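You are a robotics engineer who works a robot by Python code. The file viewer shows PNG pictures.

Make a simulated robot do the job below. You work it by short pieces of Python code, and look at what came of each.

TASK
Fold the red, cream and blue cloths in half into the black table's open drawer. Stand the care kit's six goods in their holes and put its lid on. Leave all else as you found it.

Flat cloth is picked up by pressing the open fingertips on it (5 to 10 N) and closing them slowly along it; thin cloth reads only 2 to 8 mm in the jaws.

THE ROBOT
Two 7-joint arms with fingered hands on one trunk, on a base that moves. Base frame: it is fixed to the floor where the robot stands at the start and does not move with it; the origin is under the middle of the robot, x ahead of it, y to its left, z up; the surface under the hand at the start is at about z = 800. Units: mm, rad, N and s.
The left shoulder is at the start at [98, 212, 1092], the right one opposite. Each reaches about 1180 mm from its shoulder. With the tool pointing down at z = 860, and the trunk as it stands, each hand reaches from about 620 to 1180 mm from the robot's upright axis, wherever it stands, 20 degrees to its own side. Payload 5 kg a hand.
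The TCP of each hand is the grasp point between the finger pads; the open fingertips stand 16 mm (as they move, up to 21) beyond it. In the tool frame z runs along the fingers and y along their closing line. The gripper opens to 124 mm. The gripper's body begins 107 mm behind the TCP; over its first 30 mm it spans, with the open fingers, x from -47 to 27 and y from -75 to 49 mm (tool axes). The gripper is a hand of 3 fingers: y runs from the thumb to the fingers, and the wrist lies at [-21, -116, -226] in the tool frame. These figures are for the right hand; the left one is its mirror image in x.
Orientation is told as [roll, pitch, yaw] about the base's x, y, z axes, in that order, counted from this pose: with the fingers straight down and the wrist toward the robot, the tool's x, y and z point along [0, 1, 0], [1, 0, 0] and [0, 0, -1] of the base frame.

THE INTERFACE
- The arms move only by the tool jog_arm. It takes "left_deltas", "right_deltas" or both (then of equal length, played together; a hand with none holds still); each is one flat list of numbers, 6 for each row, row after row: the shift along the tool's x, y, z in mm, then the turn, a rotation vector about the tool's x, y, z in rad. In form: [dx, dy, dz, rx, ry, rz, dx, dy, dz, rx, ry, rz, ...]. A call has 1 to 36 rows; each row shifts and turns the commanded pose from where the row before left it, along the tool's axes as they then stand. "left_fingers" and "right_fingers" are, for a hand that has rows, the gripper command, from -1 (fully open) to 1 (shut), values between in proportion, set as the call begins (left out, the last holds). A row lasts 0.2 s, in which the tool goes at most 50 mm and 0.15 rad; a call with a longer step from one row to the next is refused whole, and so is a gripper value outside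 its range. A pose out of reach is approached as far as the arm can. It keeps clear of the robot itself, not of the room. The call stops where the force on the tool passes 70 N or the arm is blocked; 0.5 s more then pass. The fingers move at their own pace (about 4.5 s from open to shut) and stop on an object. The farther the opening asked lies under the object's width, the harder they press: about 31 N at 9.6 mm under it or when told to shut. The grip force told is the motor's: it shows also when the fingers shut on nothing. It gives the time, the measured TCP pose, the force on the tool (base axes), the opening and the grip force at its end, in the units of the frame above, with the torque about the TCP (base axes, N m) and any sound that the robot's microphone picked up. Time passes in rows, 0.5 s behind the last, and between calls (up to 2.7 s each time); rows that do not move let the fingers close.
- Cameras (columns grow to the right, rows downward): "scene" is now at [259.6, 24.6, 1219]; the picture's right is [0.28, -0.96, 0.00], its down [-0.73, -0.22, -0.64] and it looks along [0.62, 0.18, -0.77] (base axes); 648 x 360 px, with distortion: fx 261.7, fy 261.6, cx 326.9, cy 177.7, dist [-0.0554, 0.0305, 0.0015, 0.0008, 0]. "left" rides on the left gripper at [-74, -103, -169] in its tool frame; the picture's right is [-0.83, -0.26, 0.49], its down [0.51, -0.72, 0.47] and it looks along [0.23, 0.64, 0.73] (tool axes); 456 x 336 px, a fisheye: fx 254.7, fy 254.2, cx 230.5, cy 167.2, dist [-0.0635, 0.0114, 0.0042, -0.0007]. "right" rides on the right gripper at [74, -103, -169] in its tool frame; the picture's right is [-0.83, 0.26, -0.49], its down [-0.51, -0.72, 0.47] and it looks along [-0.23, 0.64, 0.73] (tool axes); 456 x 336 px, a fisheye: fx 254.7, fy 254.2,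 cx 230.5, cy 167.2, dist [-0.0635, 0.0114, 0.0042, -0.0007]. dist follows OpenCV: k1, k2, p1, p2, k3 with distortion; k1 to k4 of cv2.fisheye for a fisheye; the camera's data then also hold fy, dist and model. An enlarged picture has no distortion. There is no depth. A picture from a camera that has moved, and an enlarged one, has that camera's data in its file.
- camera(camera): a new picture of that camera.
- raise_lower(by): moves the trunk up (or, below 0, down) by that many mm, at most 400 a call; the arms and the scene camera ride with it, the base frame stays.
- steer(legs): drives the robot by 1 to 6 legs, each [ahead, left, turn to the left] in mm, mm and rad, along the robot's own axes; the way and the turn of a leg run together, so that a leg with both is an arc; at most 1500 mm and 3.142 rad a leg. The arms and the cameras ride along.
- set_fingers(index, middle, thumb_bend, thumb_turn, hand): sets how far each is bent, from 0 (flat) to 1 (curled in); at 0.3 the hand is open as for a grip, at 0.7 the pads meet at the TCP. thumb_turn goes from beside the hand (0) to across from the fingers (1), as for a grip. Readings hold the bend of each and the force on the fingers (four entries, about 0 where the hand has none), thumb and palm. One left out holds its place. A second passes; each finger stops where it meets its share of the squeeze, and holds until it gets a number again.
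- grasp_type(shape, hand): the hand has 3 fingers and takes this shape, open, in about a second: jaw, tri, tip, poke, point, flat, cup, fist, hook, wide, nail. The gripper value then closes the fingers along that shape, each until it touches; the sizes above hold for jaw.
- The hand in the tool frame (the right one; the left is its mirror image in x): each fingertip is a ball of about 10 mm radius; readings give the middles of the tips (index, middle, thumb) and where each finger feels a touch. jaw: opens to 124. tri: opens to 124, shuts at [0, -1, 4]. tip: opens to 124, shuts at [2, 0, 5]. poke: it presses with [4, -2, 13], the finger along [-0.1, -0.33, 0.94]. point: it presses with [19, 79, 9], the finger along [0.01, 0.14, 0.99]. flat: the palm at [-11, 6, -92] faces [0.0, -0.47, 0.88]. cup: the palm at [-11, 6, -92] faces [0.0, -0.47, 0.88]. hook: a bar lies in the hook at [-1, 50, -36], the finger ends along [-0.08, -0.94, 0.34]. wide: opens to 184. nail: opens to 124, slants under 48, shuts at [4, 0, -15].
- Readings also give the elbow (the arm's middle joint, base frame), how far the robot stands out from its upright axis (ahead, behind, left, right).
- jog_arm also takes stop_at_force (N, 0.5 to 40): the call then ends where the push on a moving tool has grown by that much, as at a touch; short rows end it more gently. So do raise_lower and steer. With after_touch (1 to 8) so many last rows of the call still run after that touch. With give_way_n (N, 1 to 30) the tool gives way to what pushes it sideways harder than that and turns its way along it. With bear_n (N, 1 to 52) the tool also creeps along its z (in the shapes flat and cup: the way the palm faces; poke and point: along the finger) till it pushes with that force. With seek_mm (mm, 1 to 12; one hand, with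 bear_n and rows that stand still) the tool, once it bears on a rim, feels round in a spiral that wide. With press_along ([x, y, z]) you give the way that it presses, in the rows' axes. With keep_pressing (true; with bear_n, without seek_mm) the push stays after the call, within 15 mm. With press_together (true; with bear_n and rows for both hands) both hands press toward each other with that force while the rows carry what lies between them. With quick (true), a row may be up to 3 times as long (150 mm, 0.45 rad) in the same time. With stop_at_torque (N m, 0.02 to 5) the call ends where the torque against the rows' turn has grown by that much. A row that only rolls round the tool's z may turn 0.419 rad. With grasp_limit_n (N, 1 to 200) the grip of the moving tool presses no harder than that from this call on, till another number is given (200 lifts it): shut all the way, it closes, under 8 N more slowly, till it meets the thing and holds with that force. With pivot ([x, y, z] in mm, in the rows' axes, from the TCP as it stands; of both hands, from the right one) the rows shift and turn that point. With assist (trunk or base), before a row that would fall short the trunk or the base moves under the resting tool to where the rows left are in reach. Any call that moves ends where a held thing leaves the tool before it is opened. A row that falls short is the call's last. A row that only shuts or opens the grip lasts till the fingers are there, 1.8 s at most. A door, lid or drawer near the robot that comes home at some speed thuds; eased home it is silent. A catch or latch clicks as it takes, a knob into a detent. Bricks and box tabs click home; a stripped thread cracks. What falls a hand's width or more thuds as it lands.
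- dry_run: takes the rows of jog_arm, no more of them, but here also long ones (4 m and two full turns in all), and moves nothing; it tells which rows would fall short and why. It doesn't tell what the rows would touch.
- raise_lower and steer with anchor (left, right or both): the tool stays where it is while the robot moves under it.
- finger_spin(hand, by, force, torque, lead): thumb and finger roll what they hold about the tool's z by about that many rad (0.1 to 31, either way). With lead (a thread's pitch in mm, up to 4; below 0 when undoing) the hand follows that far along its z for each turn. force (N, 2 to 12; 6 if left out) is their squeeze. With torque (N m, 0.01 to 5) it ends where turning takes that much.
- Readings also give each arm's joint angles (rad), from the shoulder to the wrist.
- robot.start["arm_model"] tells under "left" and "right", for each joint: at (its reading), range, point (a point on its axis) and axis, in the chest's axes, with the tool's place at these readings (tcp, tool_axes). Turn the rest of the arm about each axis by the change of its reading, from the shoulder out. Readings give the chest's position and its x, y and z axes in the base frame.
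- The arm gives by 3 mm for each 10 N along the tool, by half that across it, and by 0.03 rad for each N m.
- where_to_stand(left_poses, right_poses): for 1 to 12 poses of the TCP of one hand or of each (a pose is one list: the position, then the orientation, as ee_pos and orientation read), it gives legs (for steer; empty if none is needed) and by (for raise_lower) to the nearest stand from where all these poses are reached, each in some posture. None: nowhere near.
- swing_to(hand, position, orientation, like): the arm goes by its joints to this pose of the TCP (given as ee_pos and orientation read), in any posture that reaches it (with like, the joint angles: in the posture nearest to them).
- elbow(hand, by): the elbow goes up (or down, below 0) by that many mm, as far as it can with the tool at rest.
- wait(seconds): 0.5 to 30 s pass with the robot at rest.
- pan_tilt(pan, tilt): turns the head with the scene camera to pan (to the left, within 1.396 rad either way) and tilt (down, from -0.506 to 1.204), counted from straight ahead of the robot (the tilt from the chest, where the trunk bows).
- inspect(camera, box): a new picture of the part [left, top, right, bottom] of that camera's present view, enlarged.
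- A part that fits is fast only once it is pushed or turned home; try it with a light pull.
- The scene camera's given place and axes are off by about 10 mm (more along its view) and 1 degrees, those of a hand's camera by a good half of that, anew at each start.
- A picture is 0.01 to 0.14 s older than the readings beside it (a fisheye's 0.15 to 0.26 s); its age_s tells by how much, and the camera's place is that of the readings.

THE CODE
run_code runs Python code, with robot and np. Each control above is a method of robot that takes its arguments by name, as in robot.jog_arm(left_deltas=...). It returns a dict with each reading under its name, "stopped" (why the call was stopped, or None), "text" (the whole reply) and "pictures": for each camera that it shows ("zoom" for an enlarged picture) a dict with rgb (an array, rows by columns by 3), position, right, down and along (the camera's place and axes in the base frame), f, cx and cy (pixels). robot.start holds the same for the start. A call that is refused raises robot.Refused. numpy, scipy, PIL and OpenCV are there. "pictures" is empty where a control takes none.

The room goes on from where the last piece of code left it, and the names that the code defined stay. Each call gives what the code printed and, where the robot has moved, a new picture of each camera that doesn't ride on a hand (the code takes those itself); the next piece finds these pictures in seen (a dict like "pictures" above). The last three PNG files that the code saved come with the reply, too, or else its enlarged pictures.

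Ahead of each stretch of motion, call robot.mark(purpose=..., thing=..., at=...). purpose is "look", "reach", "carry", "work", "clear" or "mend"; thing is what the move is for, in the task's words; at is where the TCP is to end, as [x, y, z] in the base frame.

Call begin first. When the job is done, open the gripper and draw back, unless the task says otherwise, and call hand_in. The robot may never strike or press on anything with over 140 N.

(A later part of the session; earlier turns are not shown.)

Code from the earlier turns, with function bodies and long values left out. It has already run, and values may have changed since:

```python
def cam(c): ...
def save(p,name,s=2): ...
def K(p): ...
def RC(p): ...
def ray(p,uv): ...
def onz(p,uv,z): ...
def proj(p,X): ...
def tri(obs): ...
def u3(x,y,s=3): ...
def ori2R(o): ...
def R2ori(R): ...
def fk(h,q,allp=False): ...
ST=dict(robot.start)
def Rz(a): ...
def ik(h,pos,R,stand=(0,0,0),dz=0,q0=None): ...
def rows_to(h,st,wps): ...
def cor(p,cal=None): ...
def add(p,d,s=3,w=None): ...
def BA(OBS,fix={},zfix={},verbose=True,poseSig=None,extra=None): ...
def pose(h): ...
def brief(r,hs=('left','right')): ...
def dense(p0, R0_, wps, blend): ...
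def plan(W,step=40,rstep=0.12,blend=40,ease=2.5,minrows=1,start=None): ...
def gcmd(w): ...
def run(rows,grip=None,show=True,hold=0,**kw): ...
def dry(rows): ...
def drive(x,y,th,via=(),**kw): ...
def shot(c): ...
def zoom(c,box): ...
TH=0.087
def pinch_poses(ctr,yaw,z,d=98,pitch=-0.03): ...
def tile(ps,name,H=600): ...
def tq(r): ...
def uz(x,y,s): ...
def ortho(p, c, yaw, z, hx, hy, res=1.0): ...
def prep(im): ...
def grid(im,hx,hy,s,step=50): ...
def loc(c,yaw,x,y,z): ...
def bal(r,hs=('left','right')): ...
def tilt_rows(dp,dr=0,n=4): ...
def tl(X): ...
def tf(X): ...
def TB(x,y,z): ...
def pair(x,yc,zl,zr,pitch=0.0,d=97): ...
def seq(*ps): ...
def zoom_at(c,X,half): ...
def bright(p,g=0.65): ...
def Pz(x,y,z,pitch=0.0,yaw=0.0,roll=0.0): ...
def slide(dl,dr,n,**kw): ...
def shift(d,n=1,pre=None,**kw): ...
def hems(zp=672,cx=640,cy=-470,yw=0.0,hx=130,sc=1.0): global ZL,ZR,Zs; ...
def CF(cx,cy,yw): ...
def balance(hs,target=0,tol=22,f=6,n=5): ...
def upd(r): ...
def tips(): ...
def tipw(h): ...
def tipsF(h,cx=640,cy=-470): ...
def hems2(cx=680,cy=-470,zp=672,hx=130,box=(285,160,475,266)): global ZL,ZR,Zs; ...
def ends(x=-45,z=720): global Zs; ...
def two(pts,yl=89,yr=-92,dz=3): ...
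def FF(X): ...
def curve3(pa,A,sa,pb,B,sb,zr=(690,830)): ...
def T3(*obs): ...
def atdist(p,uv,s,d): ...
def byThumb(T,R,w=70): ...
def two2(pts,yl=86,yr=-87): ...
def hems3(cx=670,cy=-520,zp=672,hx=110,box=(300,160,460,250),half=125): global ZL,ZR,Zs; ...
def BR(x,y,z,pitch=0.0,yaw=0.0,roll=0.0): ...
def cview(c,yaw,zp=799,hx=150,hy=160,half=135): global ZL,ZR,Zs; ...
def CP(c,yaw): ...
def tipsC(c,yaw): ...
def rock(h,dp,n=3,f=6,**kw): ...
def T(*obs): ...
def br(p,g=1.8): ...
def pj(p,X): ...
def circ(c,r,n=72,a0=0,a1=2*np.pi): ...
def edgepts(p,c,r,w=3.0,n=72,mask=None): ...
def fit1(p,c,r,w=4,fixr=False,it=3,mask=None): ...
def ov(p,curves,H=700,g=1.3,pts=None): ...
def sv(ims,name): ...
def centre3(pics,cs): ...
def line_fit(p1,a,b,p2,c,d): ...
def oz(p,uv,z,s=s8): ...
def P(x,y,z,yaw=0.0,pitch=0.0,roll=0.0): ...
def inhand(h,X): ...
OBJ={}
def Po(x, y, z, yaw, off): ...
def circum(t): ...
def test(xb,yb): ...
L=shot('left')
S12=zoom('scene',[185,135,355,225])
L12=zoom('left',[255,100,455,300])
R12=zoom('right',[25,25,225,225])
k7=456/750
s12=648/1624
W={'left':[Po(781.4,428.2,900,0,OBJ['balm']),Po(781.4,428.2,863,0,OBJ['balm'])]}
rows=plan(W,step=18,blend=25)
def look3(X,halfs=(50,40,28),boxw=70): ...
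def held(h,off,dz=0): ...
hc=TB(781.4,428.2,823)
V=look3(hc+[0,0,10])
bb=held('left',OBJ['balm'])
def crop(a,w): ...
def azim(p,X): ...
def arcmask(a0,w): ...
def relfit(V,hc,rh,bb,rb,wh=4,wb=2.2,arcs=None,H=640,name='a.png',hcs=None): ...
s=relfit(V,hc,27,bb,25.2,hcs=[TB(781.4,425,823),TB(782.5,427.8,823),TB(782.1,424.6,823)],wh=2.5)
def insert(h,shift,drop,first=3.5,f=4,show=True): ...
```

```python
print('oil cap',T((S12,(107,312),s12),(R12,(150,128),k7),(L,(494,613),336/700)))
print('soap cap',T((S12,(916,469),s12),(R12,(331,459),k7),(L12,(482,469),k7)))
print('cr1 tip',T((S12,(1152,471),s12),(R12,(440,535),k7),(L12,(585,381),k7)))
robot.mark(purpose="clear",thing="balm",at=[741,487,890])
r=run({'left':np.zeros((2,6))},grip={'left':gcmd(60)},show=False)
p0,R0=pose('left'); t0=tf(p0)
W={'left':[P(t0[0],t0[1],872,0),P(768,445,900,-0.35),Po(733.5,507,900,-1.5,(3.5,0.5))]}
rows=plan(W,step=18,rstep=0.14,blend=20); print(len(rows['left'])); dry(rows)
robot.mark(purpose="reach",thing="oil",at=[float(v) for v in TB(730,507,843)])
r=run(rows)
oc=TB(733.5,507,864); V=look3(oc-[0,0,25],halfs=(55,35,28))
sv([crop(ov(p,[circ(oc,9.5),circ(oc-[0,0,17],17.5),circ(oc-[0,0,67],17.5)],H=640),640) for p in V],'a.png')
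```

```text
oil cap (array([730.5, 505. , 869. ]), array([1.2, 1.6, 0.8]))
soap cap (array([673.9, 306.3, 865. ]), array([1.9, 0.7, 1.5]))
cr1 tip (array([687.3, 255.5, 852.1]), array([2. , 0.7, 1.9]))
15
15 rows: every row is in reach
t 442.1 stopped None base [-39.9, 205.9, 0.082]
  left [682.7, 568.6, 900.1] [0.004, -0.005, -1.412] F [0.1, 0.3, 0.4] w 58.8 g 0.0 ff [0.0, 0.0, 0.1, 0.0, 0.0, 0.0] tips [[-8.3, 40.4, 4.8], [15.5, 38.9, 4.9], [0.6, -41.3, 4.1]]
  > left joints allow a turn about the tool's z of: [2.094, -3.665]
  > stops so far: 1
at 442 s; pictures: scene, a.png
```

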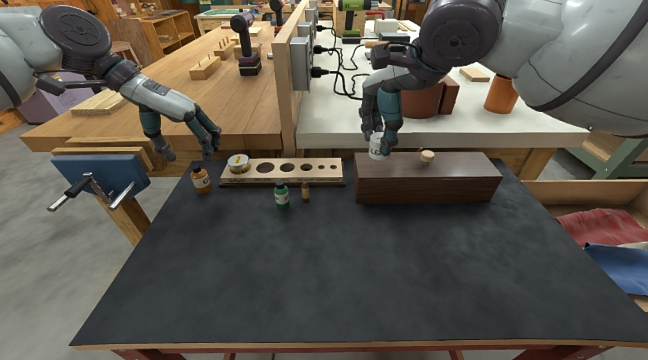

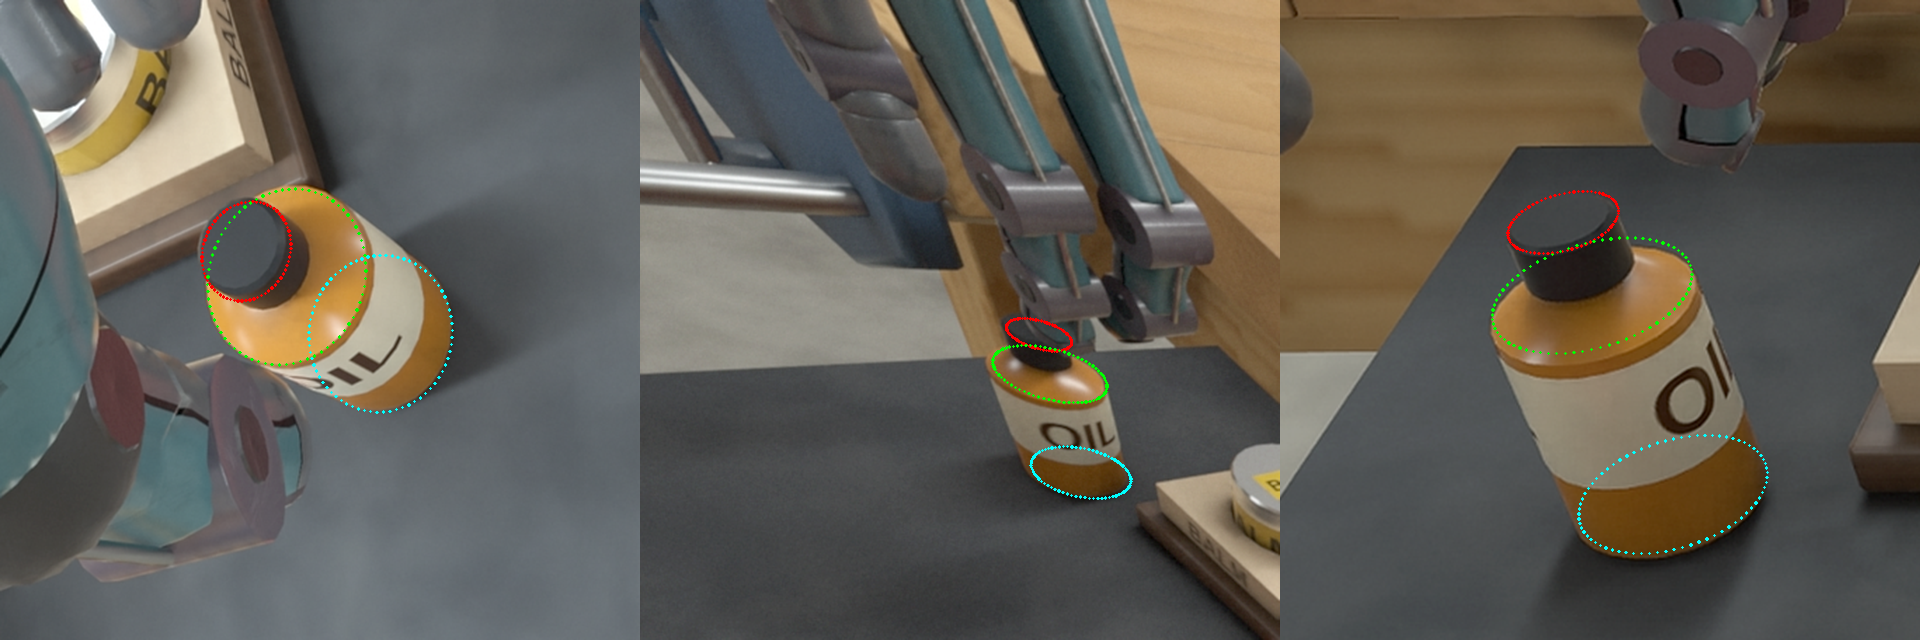

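```python
W={'left':[Po(733.3,507.2,843.5,-1.5,(3.2,0.5))]}
r=run(plan(W,step=14,minrows=4),grip={'left':gcmd(50)},show=False)
r=run({'left':np.zeros((5,6))},grip={'left':gcmd(18)},grasp_limit_n=12)
V=look3(oc-[0,0,35],halfs=(55,35,28))
ob=TB(733.3,507.2,797); cs=[]
for p in V:
    c,rr,q,E=fit1(p,ob,17.6,w=4,fixr=True,mask=arcmask(azim(p,ob),1.3)); cs.append(c); print(np.round(tf(c),1),q)
print(inhand('left',cs[0]),circum(np.array(ST['left_fingertips']).reshape(-1,3)))
sv([crop(ov(p,[circ(c+[0,0,67],9.5),circ(c+[0,0,48],17.6),circ(c,17.6)],H=640),640) for p,c in zip(V,cs)],'a.png')
```

```text
t 445.8 stopped None base [-39.9, 205.9, 0.082]
  left [682.4, 569.0, 843.6] [0.002, 0.005, -1.41] F [0.2, 0.3, 0.2] w 28.5 g 12.0 ff [7.5, 3.2, 0.0, 0.1, 10.2, 0.0] tips [[-8.3, 20.7, 5.2], [16.4, 23.6, 4.3], [-0.6, -24.6, 2.8]]
  > left joints allow a turn about the tool's z of: [2.269, -3.665]
  > stops so far: 1
[734.3 507.1 797. ] 0.896551724137931
[732.4 511.9 797. ] 0.8333333333333334
[733.1 510.  797. ] 1.0
[ 4.91  1.07 46.61] (array([ 6.66, -0.06]), np.float64(25.58895853613537))
at 446 s; pictures: scene, a.png
```

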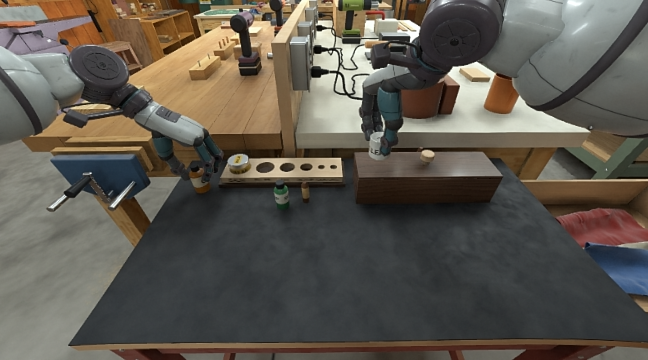

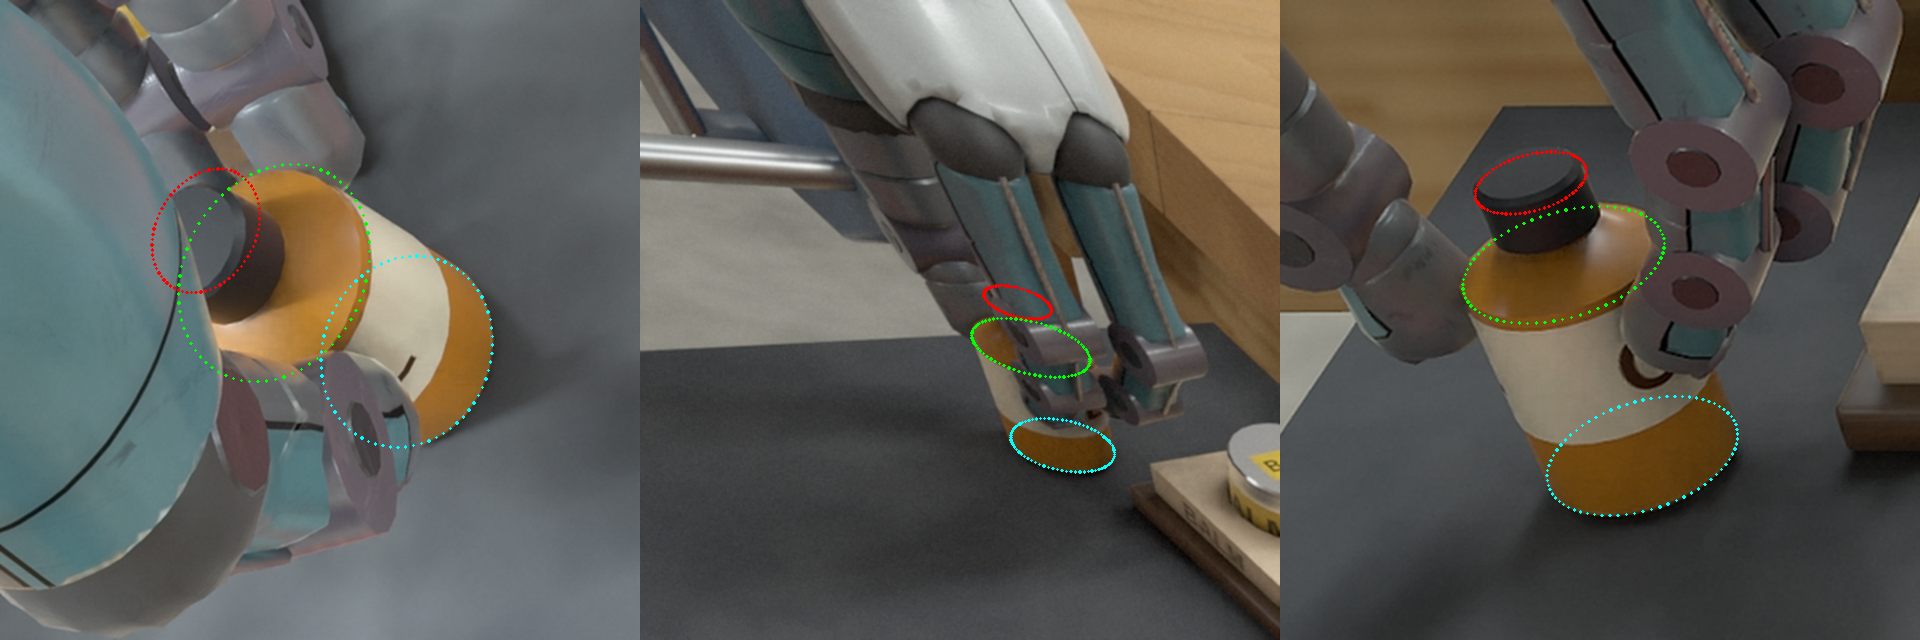

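```python
OBJ['oil']=inhand('left',cs[0])
t0=tf(pose('left')[0])
W={'left':[P(t0[0],t0[1],912,-1.5),Po(781.8,305.5,912,-1.5,OBJ['oil']),Po(781.8,305.5,875.6,-1.5,OBJ['oil'])]}
rows=plan(W,step=26,blend=30); print(len(rows['left']))
robot.mark(purpose="carry",thing="oil",at=[float(v) for v in Po(781.8,305.5,854,-1.5,OBJ['oil'])[0]])
r=run(rows)
hc=TB(782.3,305.4,823); V=look3(hc+[0,0,12],halfs=(45,40,24))
bb=held('left',OBJ['oil']); print(tf(bb))
s=relfit(V,hc,19.0,bb,17.6,wh=3,wb=2.5)
```

```text
14
t 449.0 stopped None base [-39.9, 205.9, 0.082]
  left [747.8, 372.2, 875.7] [-0.007, -0.002, -1.41] F [0.2, 0.1, -0.4] w 28.9 g 11.6 ff [6.9, 4.0, 0.0, 0.0, 10.1, 0.1] tips [[-9.0, 23.0, 5.0], [15.0, 23.3, 3.8], [-0.6, -24.6, 2.8]]
  > left joints allow a turn about the tool's z of: [2.269, -3.84]
  > stops so far: 1
[781.97 305.   829.06]
0 hole [784.3 303. ] 0.64 obj [782.1 304.6] 0.85 d [ 2.2 -1.6] slope [-0.4  0.4]
1 hole [782.5 305.3] 0.81 obj [780.8 308.6] 0.87 d [ 1.7 -3.3] slope [-0.63 -0.58]
2 hole [781.6 304.9] 0.93 obj [781.6 307.4] 0.84 d [ 0.1 -2.4] slope [-1.3  -0.36]
shift (table) [ 2.7 -2.2] dz 1.8 res [-0.1  0.1 -0.2  0.1  0.3 -0.2  0.5]
at 449 s; pictures: scene, a.png
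```

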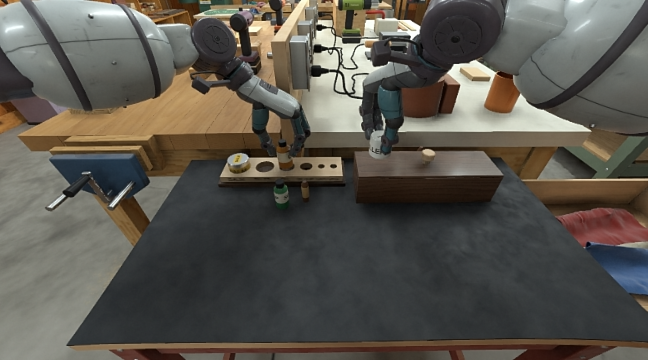

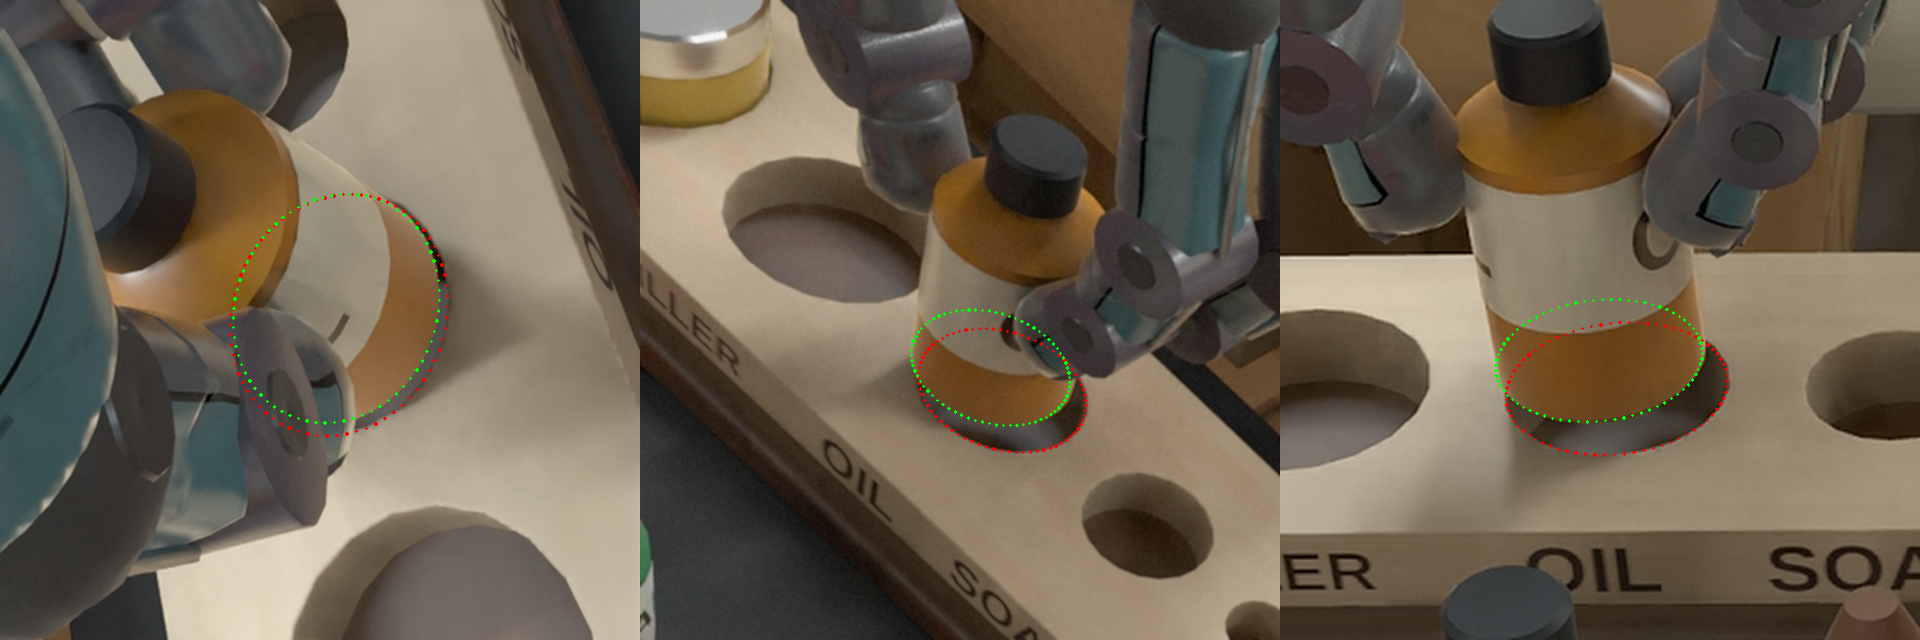

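```python
p=cor(zoom_at('left',TB(782,360,823),40))
c,rr,q,E=fit1(p,TB(784,359,823),23,w=4,fixr=True); print(np.round(tf(c),1),q, 'predicts h3',np.round(tf(c)[:2]+[0.2,-55.6],1))
sv([ov(p,[circ(c,23)],H=600)],'a.png')
```

```text
[784.  358.2 823. ] 1.0 predicts h3 [784.2 302.6]
at 449 s; pictures: a.png
```

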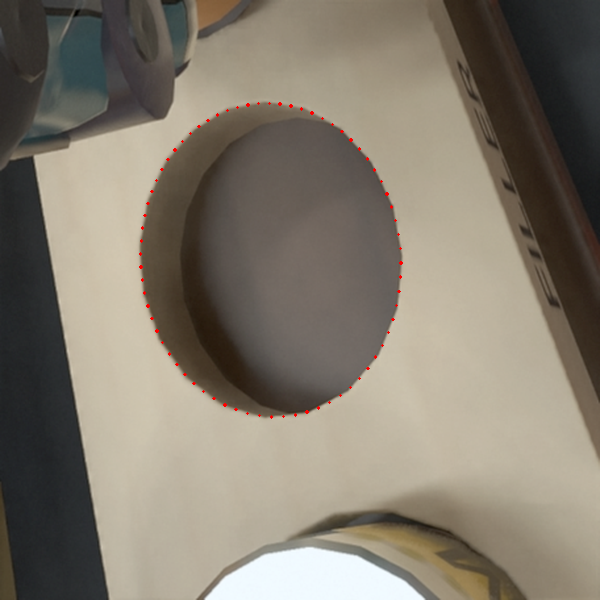

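```python
r=insert('left',s,26)
```

```text
t 451.4 stopped stopped in row 9 (left hand): the force on the tool changed by as much as was asked; the commanded pose now lies on the row's line, as far along as the tool got base [-39.9, 206.0, 0.082]
  left [750.2, 370.8, 854.4] [-0.007, -0.002, -1.41] F [-0.1, 0.1, -0.2] w 28.9 g 12.0 ff [6.8, 4.1, 0.0, 0.0, 10.2, 0.0] tips [[-9.0, 23.0, 5.0], [14.9, 21.8, 3.6], [-1.5, -25.3, 2.5]]
  > left joints allow a turn about the tool's z of: [2.269, -3.84]
  > stops so far: 1
  > stopped in row 9 (left hand): the force on the tool changed by as much as was asked; the commanded pose now lies on the row's line, as far along as the tool got
moved [  2.4  -1.4 -21.3] wanted [ 2.9 -2.   0. ]
at 451 s; pictures: scene
```

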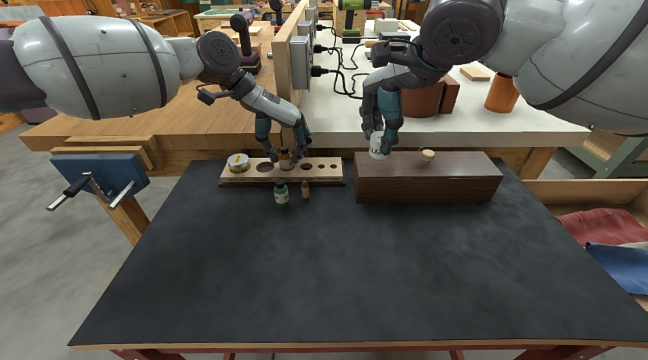

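```python
robot.mark(purpose="clear",thing="oil",at=[float(v) for v in TB(715,575,935)])
r=run({'left':np.zeros((2,6))},grip={'left':gcmd(48)},show=False)
t0=tf(pose('left')[0])
W={'left':[P(t0[0],t0[1],890,-1.5),P(765,345,925,-1.35),P(725,500,935,-0.75)]}
r=run(plan(W,step=26,rstep=0.14,blend=25),show=False)
OBJ['filler']=np.array([-5.5,-0.3,38.3])
W={'left':[P(712,585,935,-0.35)],'right':[P(735,250,945,0.3),Po(782.3,361,925,0.3,OBJ['filler']),Po(782.3,361,867.5,0.3,OBJ['filler'])]}
rows=plan(W,step=28,blend=30); print(len(rows['left'])); dry(rows)
robot.mark(purpose="carry",thing="filler",at=[float(v) for v in Po(782.3,361,846,0.3,OBJ['filler'])[0]])
r=run(rows)
hc=TB(782.3,361.2,823); V=look3(hc+[0,0,12],halfs=(40,48,24))
bb=held('right',OBJ['filler']); print(tf(bb))
s=relfit(V,hc,23.0,bb,21.6,wh=4,wb=4)
```

```text
Traceback (most recent call last):
  File "code182", line 8, in <module>
    rows=plan(W,step=28,blend=30); print(len(rows['left'])); dry(rows)
  File "code11", line 31, in plan
    c=np.max([np.maximum(np.linalg.norm(np.diff(X,axis=0),axis=1)/stp,(Rr[:-1].inv()*Rr[1:]).magnitude()/rstep) for u,X,Rr in D.values()],0)+1e-9
      ~~~~~~^^^^^^^^^^^^^^^^^^^^^^^^^^^^^^^^^^^^^^^^^^^^^^^^^^^^^^^^^^^^^^^^^^^^^^^^^^^^^^^^^^^^^^^^^^^^^^^^^^^^^^^^^^^^^^^^^^^^^^^^^^^^^^^^
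ValueError: setting an array element with a sequence. The requested array has an inhomogeneous shape after 1 dimensions. The detected shape was (2,) + inhomogeneous part.
at 456 s; pictures: scene
```

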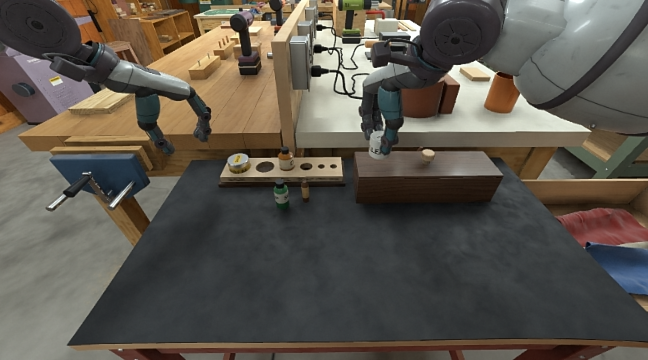

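```python
def plan2(W,delay={},**kw):
    R_={h:np.vstack([np.zeros((delay.get(h,0),6)),np.asarray(plan({h:w},**kw)[h]).reshape(-1,6)]) for h,w in W.items()}
    n=max(len(v) for v in R_.values())
    return {h:np.vstack([v,np.zeros((n-len(v),6))]) for h,v in R_.items()}
W={'left':[P(712,585,935,-0.35)],'right':[P(735,250,945,0.3),Po(782.3,361,925,0.3,OBJ['filler']),Po(782.3,361,867.5,0.3,OBJ['filler'])]}
rows=plan2(W,step=28,blend=30); print(len(rows['left'])); dry(rows)
robot.mark(purpose="carry",thing="filler",at=[float(v) for v in Po(782.3,361,846,0.3,OBJ['filler'])[0]])
r=run(rows)
hc=TB(782.3,361.2,823); V=look3(hc+[0,0,12],halfs=(40,48,24))
bb=held('right',OBJ['filler']); print(tf(bb))
s=relfit(V,hc,23.0,bb,21.6,wh=4,wb=4)
```

```text
15
15 rows: every row is in reach
t 459.4 stopped None base [-39.9, 206.0, 0.082]
  left [658.9, 644.7, 935.6] [0.007, 0.004, -0.269] F [0.4, 0.2, 0.1] w 48.5 g 0.0 ff [0.1, 0.0, 0.0, 0.0, 0.0, 0.1] tips [[-8.7, 34.1, 5.1], [15.6, 33.6, 4.2], [-0.3, -34.7, 3.5]]
  right [746.7, 433.2, 867.3] [-0.002, 0.0, 0.384] F [-0.2, 0.1, -1.0] w 35.9 g 14.7 ff [7.1, 6.1, 0.0, 0.0, 13.5, 0.1] tips [[9.0, 24.0, 4.1], [-15.8, 26.9, 3.1], [0.1, -29.9, 2.3]]
  > left joints allow a turn about the tool's z of: [3.142, -2.793]
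  > right joints allow a turn about the tool's z of: [2.443, -2.793]
  > stops so far: 1
[782.86 361.26 829.01]
0 hole [782.6 362. ] 1.0 obj [785.3 363.2] 0.9 d [-2.7 -1.2] slope [-0.72  0.61]
1 hole [782.  359.8] 0.75 obj [784.4 363. ] 0.86 d [-2.4 -3.2] slope [-0.59  0.18]
2 hole [781.8 360.8] 1.0 obj [783.1 363.9] 0.97 d [-1.3 -3.1] slope [-1.29 -0.51]
shift (table) [-1.8 -2.6] dz 0.4 res [ 0.7 -1.1  0.3  0.8 -1.   0.3  0.1]
at 459 s; pictures: scene, a.png
```

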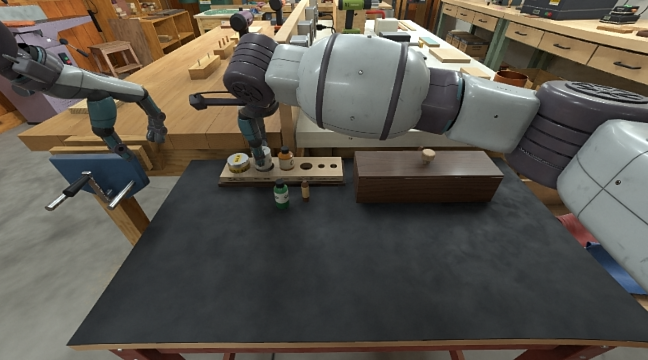

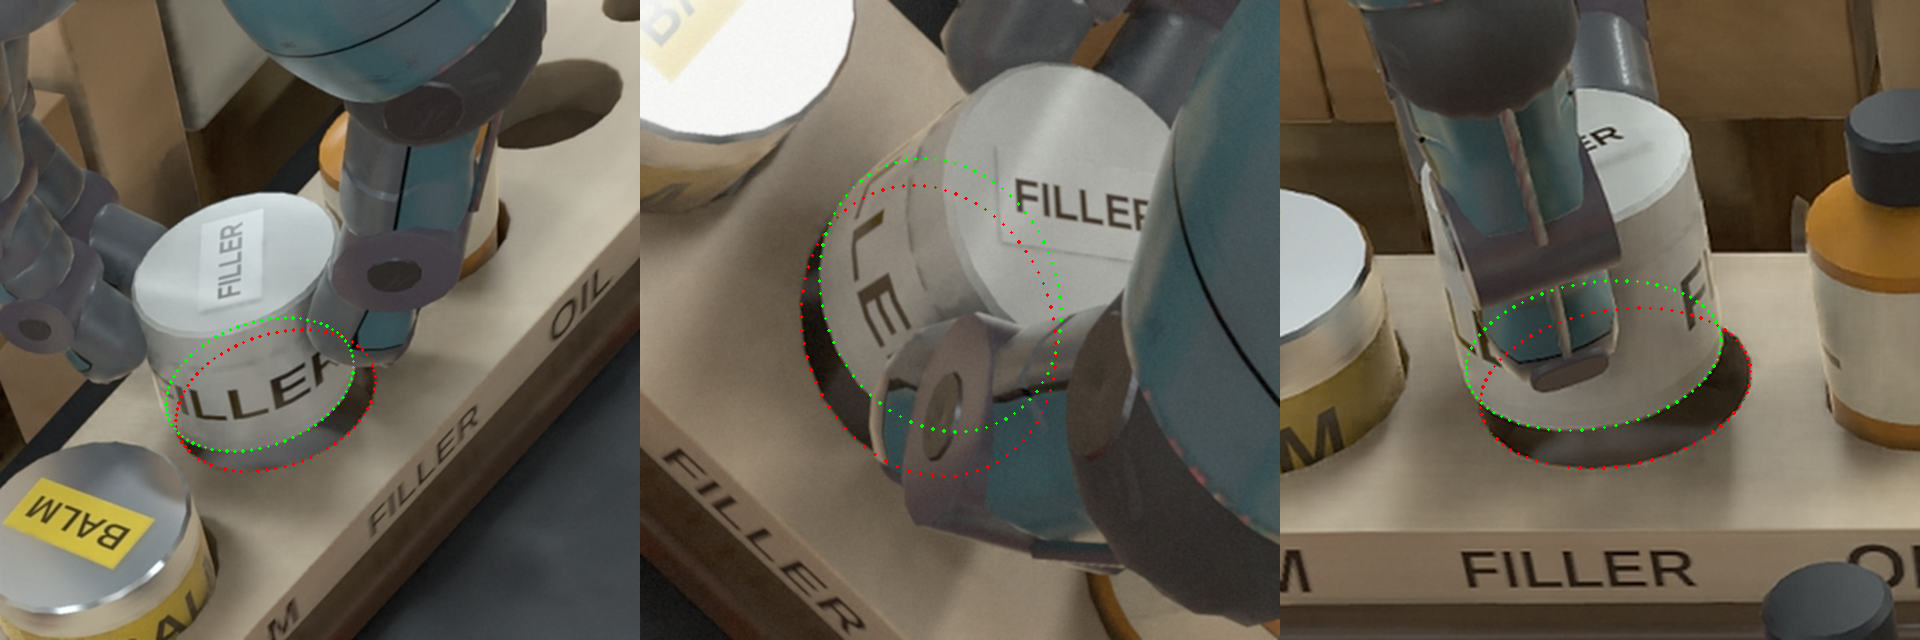

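```python
s=TB(-1.6,-2.8,0)
r=insert('right',s,26)
```

```text
t 461.8 stopped stopped in row 9 (right hand): the force on the tool changed by as much as was asked; the commanded pose now lies on the row's line, as far along as the tool got base [-39.9, 205.9, 0.082]
  right [745.4, 430.2, 846.6] [-0.002, -0.002, 0.382] F [0.0, 0.0, 0.4] w 36.3 g 14.6 ff [7.3, 6.1, 0.0, 0.0, 13.7, 0.0] tips [[9.0, 24.0, 4.1], [-15.8, 26.9, 3.1], [0.1, -29.9, 2.3]]
  > right joints allow a turn about the tool's z of: [2.443, -3.316]
  > stops so far: 1
  > stopped in row 9 (right hand): the force on the tool changed by as much as was asked; the commanded pose now lies on the row's line, as far along as the tool got
moved [ -1.3  -3.  -20.7] wanted [-1.4 -2.9  0. ]
at 462 s; pictures: scene
```

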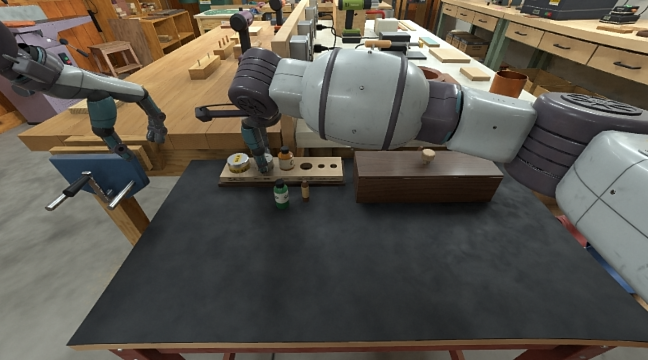

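```python
robot.mark(purpose="clear",thing="filler",at=[745,430,895])
r=run({'right':np.zeros((2,6))},grip={'right':gcmd(52)},show=False)
t0=tf(pose('right')[0])
W={'right':[P(t0[0],t0[1],885,0.3),P(750,355,910,0.22),Po(674,305.5,898,0,(-4.5,0))]}
rows=plan(W,step=20,blend=22); print(len(rows['right']))
robot.mark(purpose="reach",thing="soap",at=[float(v) for v in TB(674,310,845)])
r=run(rows)
ob=TB(674,305.5,797); V=look3(ob+[0,0,35],halfs=(35,50,26)); cs=[]
for p in V:
    c,rr,q,E=fit1(p,ob,14.2,w=5,mask=arcmask(azim(p,ob),1.4)); cs.append(c); print(np.round(tf(c),1),round(rr,1),q)
sv([crop(ov(p,[circ(c+[0,0,67],8.5),circ(c+[0,0,48],14.2),circ(c,14.2)],H=640),640) for p,c in zip(V,cs)],'a.png')
```

```text
11
t 466.0 stopped None base [-39.9, 206.0, 0.082]
  right [644.3, 366.5, 898.4] [0.005, 0.003, 0.096] F [-0.2, 0.1, -0.3] w 52.9 g 0.1 ff [0.0, 0.0, 0.0, 0.0, 0.0, 0.1] tips [[7.9, 35.8, 5.8], [-15.9, 36.4, 3.5], [-0.3, -37.5, 3.3]]
  > right joints allow a turn about the tool's z of: [2.094, -4.189]
  > stops so far: 1
[675.4 305.7 797. ] 14.5 0.96875
[674.6 303.3 797. ] 14.6 0.9375
[674.6 304.9 797. ] 14.5 1.0
at 466 s; pictures: scene, a.png
```

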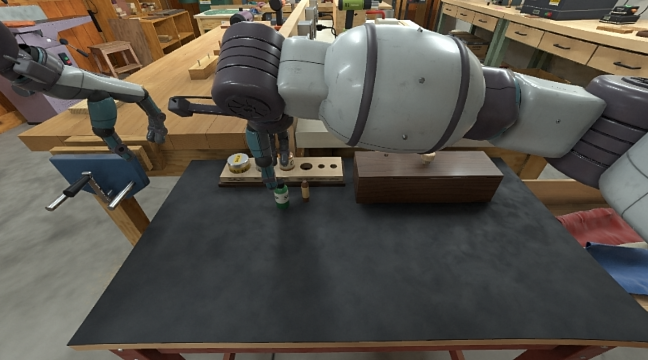

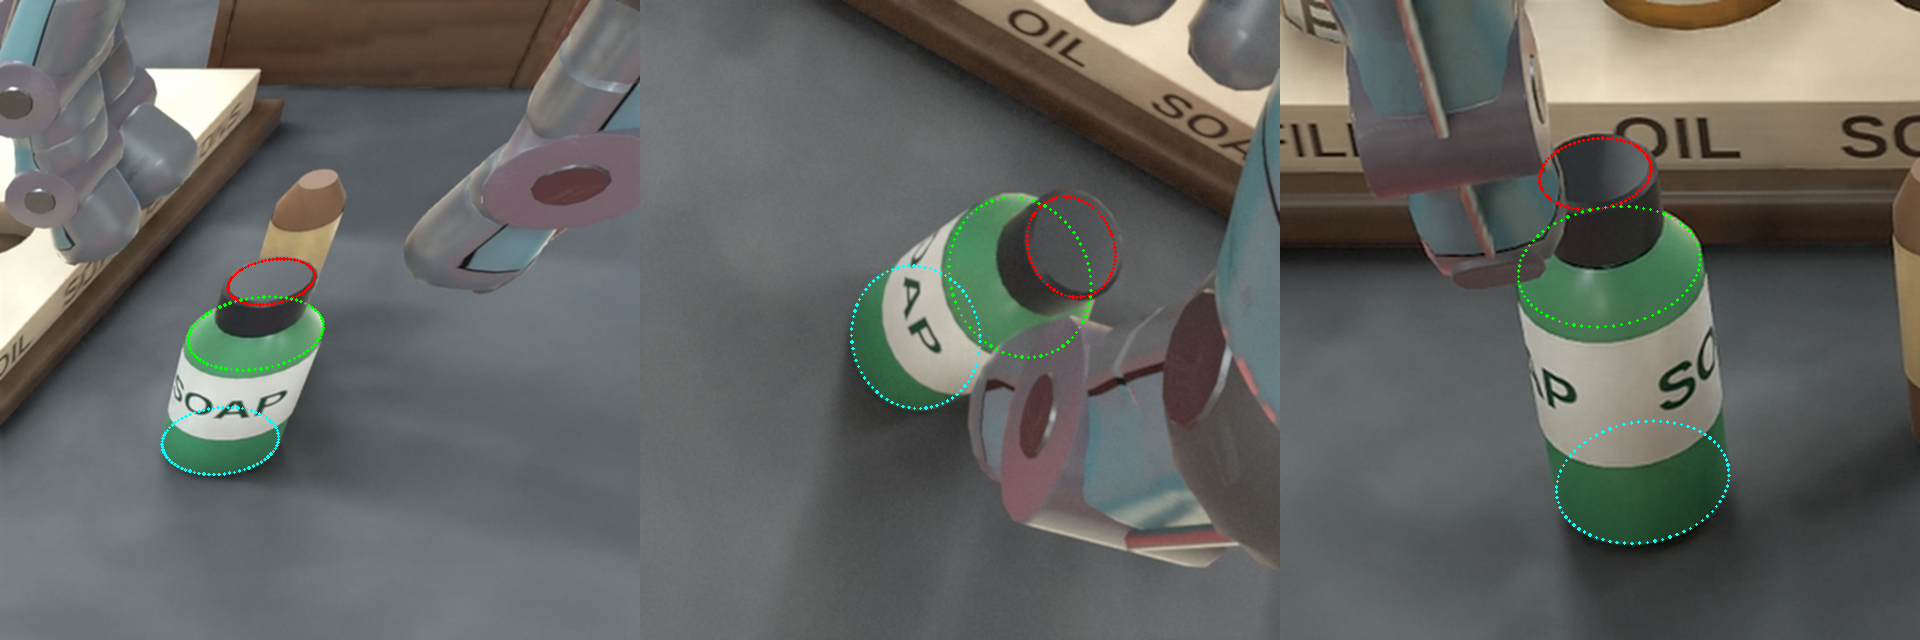

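```python
W={'right':[Po(674.0,304,844,0,(-4.8,-0.5))]}
r=run(plan(W,step=14,minrows=4),grip={'right':gcmd(44)},show=False)
r=run({'right':np.zeros((5,6))},grip={'right':gcmd(11)},grasp_limit_n=12)
V=look3(ob+[0,0,35],halfs=(35,50,26)); cs=[]
for p in V:
    c,rr,q,E=fit1(p,ob,14.5,w=5,fixr=True,mask=arcmask(azim(p,ob),1.4)); cs.append(c); print(np.round(tf(c),1),round(rr,1),q)
print(inhand('right',cs[1]),circum(np.array(ST['right_fingertips']).reshape(-1,3)))
sv([crop(ov(p,[circ(c+[0,0,67],9),circ(c+[0,0,48],14.5),circ(c,14.5)],H=640),640) for p,c in zip(V,cs)],'a.png')
```

```text
t 469.6 stopped None base [-39.9, 206.0, 0.082]
  right [645.1, 366.3, 844.1] [-0.007, -0.003, 0.087] F [0.1, 0.8, 0.4] w 18.9 g 8.6 ff [3.6, 4.7, 0.0, 0.1, 7.6, 0.1] tips [[9.5, 15.9, 4.8], [-14.5, 19.8, 5.5], [1.4, -21.8, 4.0]]
  > right joints allow a turn about the tool's z of: [1.571, -4.189]
  > stops so far: 1
[675.9 305.9 797. ] 14.5 1.0
[676.5 303.8 797. ] 14.5 0.8571428571428571
[675.2 305.5 797. ] 14.5 1.0
[-4.77  1.84 47.14] (array([-5.5, -0.6]), np.float64(22.295995784212643))
at 470 s; pictures: scene, a.png
```

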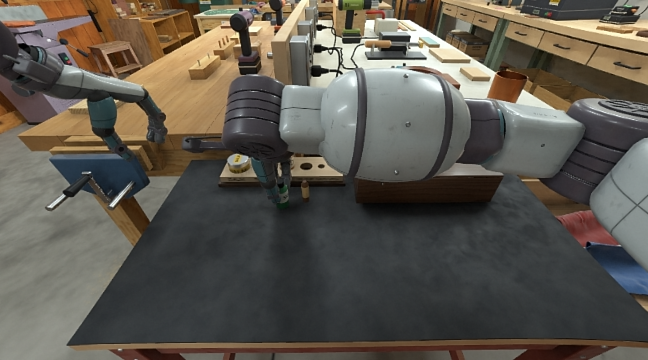

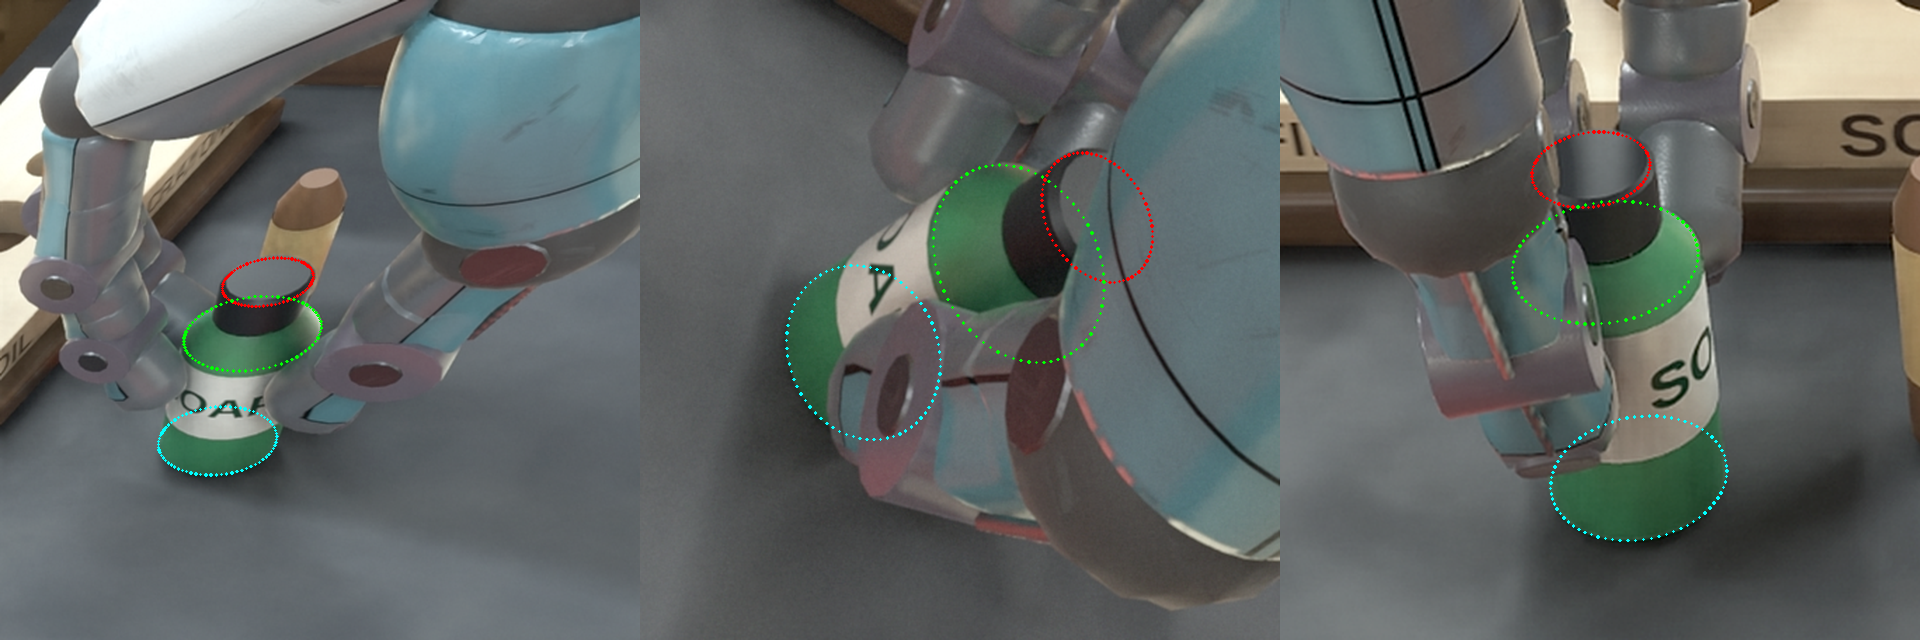

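```python
OBJ['soap']=np.array([-4.8,1.2,47.1])
t0=tf(pose('right')[0])
W={'right':[P(t0[0],t0[1],900,0),Po(781.0,255.5,900,0,OBJ['soap']),Po(781.0,255.5,876,0,OBJ['soap'])]}
rows=plan(W,step=20,blend=22); print(len(rows['right']))
robot.mark(purpose="carry",thing="soap",at=[float(v) for v in Po(781,256,855,0,OBJ['soap'])[0]])
r=run(rows,grip={'right':gcmd(6)},grasp_limit_n=12)
hc=TB(782.3,257,823); V=look3(hc+[0,0,12],halfs=(28,42,22))
bb=held('right',OBJ['soap']); print(tf(bb))
s=relfit(V,hc,15.6,bb,14.5,wh=4,wb=4)
```

```text
12
t 472.3 stopped None base [-39.9, 206.0, 0.082]
  right [755.0, 326.3, 875.5] [0.002, 0.005, 0.087] F [-0.1, 0.2, -0.5] w 18.9 g 8.3 ff [3.4, 4.8, 0.0, 0.0, 7.4, 0.0] tips [[9.5, 15.9, 4.8], [-14.5, 19.8, 5.5], [1.4, -21.8, 4.0]]
  > right joints allow a turn about the tool's z of: [2.094, -3.84]
  > stops so far: 1
[781.46 254.76 828.39]
0 hole [782.9 258.9] 0.92 obj [782.6 254. ] 0.87 d [0.3 4.9] slope [-0.75  0.97]
1 hole [782.9 256.9] 0.93 obj [781.8 254.3] 0.85 d [1.1 2.7] slope [-0.49  0.32]
2 hole [781.9 256.9] 1.0 obj [780.1 255.7] 0.93 d [1.7 1.2] slope [-1.32 -0.24]
shift (table) [2.3 2.3] dz 1.5 res [ 1.  -1.   0.5  0.2 -1.5  0.8  0.5]
at 472 s; pictures: scene, a.png
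```

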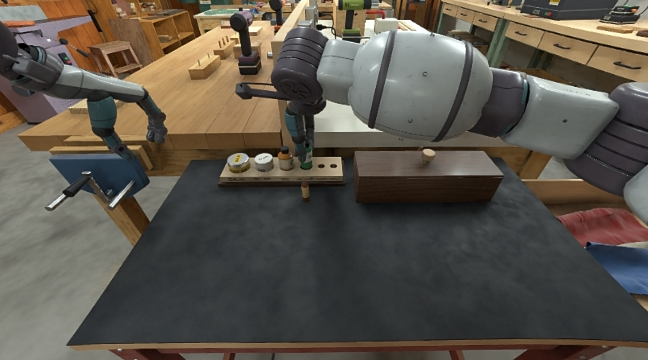

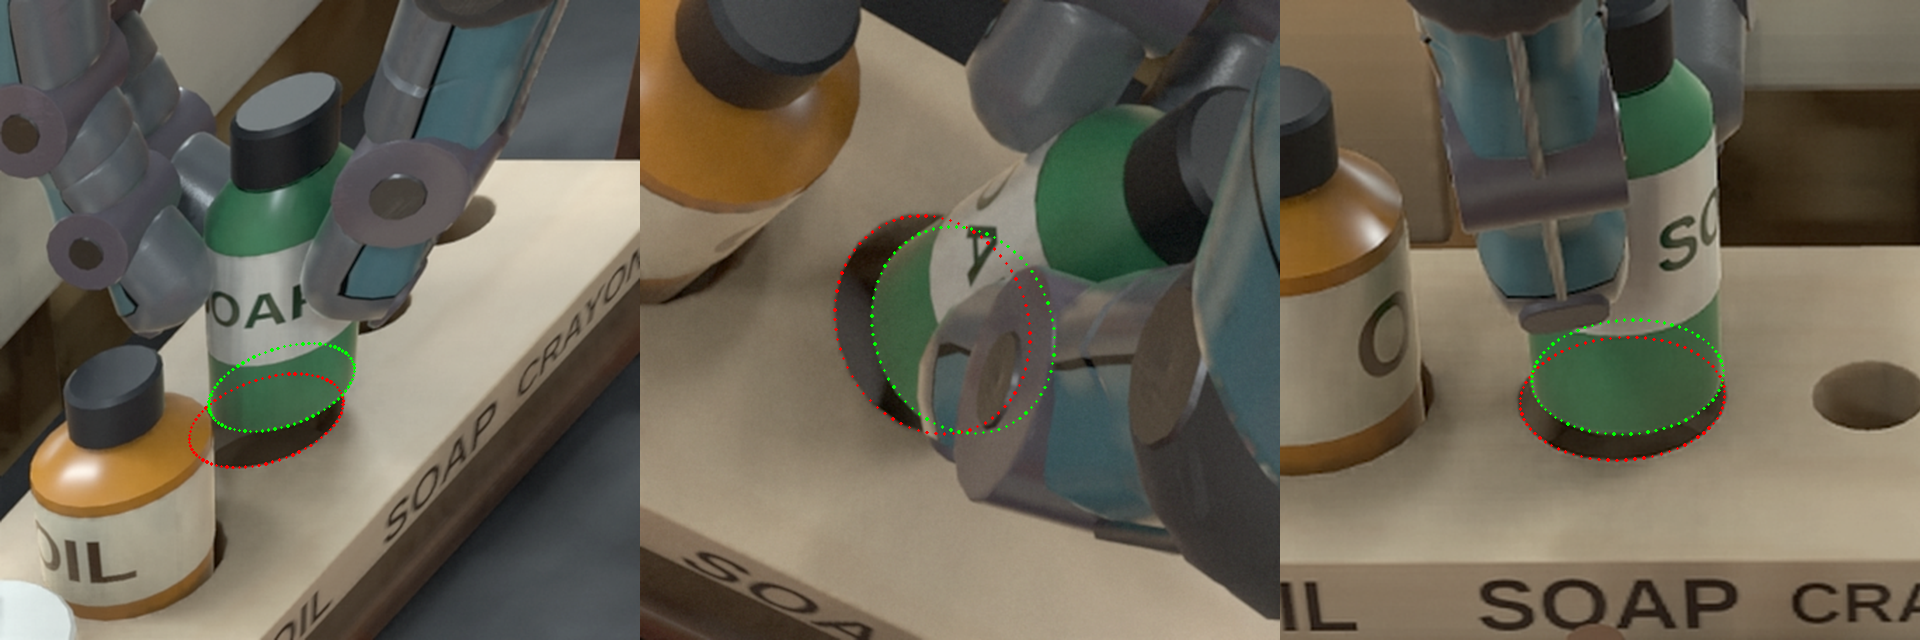

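```python
V=look3(hc+[0,0,12],halfs=(28,42,22))
bb=held('right',OBJ['soap']); print(tf(bb),[p.get('age_s') for p in V])
s=relfit(V,hc,15.6,bb,14.5,wh=4,wb=4)
```

```text
[781.46 254.76 828.39] [0.213, 0.164, 0.029]
0 hole [783.  258.9] 0.92 obj [782.6 253.9] 0.87 d [0.4 5. ] slope [-0.75  0.97]
1 hole [782.9 256.9] 0.93 obj [781.7 254.2] 0.76 d [1.2 2.7] slope [-0.49  0.32]
2 hole [781.9 256.9] 1.0 obj [780.1 255.7] 0.93 d [1.7 1.2] slope [-1.32 -0.24]
shift (table) [2.4 2.3] dz 1.5 res [ 1.  -1.   0.4  0.2 -1.5  0.8  0.5]
at 472 s; pictures: a.png
```

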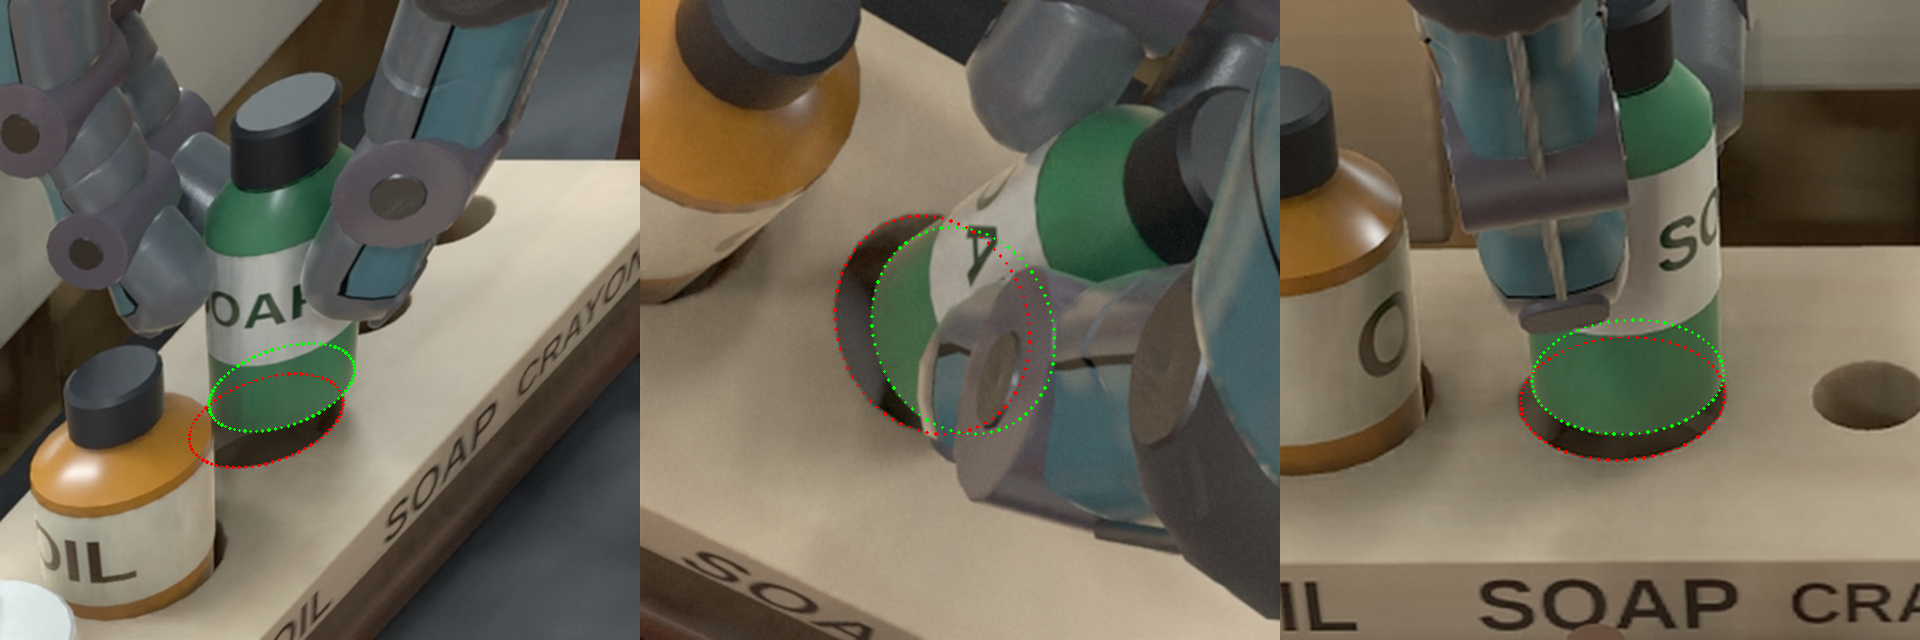

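```python
r=robot.wait(seconds=0.5); upd(r)
V=look3(hc+[0,0,12],halfs=(28,42,22))
bb=held('right',OBJ['soap']); print(tf(bb),[p.get('age_s') for p in V])
s=relfit(V,hc,15.6,bb,14.5,wh=4,wb=4)
```

```text
[781.35 254.67 828.69] [0.222, 0.173, 0.038]
0 hole [782.9 259.2] 0.92 obj [780.8 257.8] 0.9 d [2.1 1.4] slope [-0.75  0.97]
1 hole [783.3 255.6] 0.86 obj [781.6 254.3] 0.79 d [1.7 1.3] slope [-0.5   0.31]
2 hole [782.  256.8] 1.0 obj [780.2 255.7] 0.87 d [1.8 1.1] slope [-1.32 -0.24]
shift (table) [2.  1.2] dz 0.1 res [-0.2 -0.   0.2 -0.1 -0.   0.1  0. ]
at 473 s; pictures: scene, a.png
```

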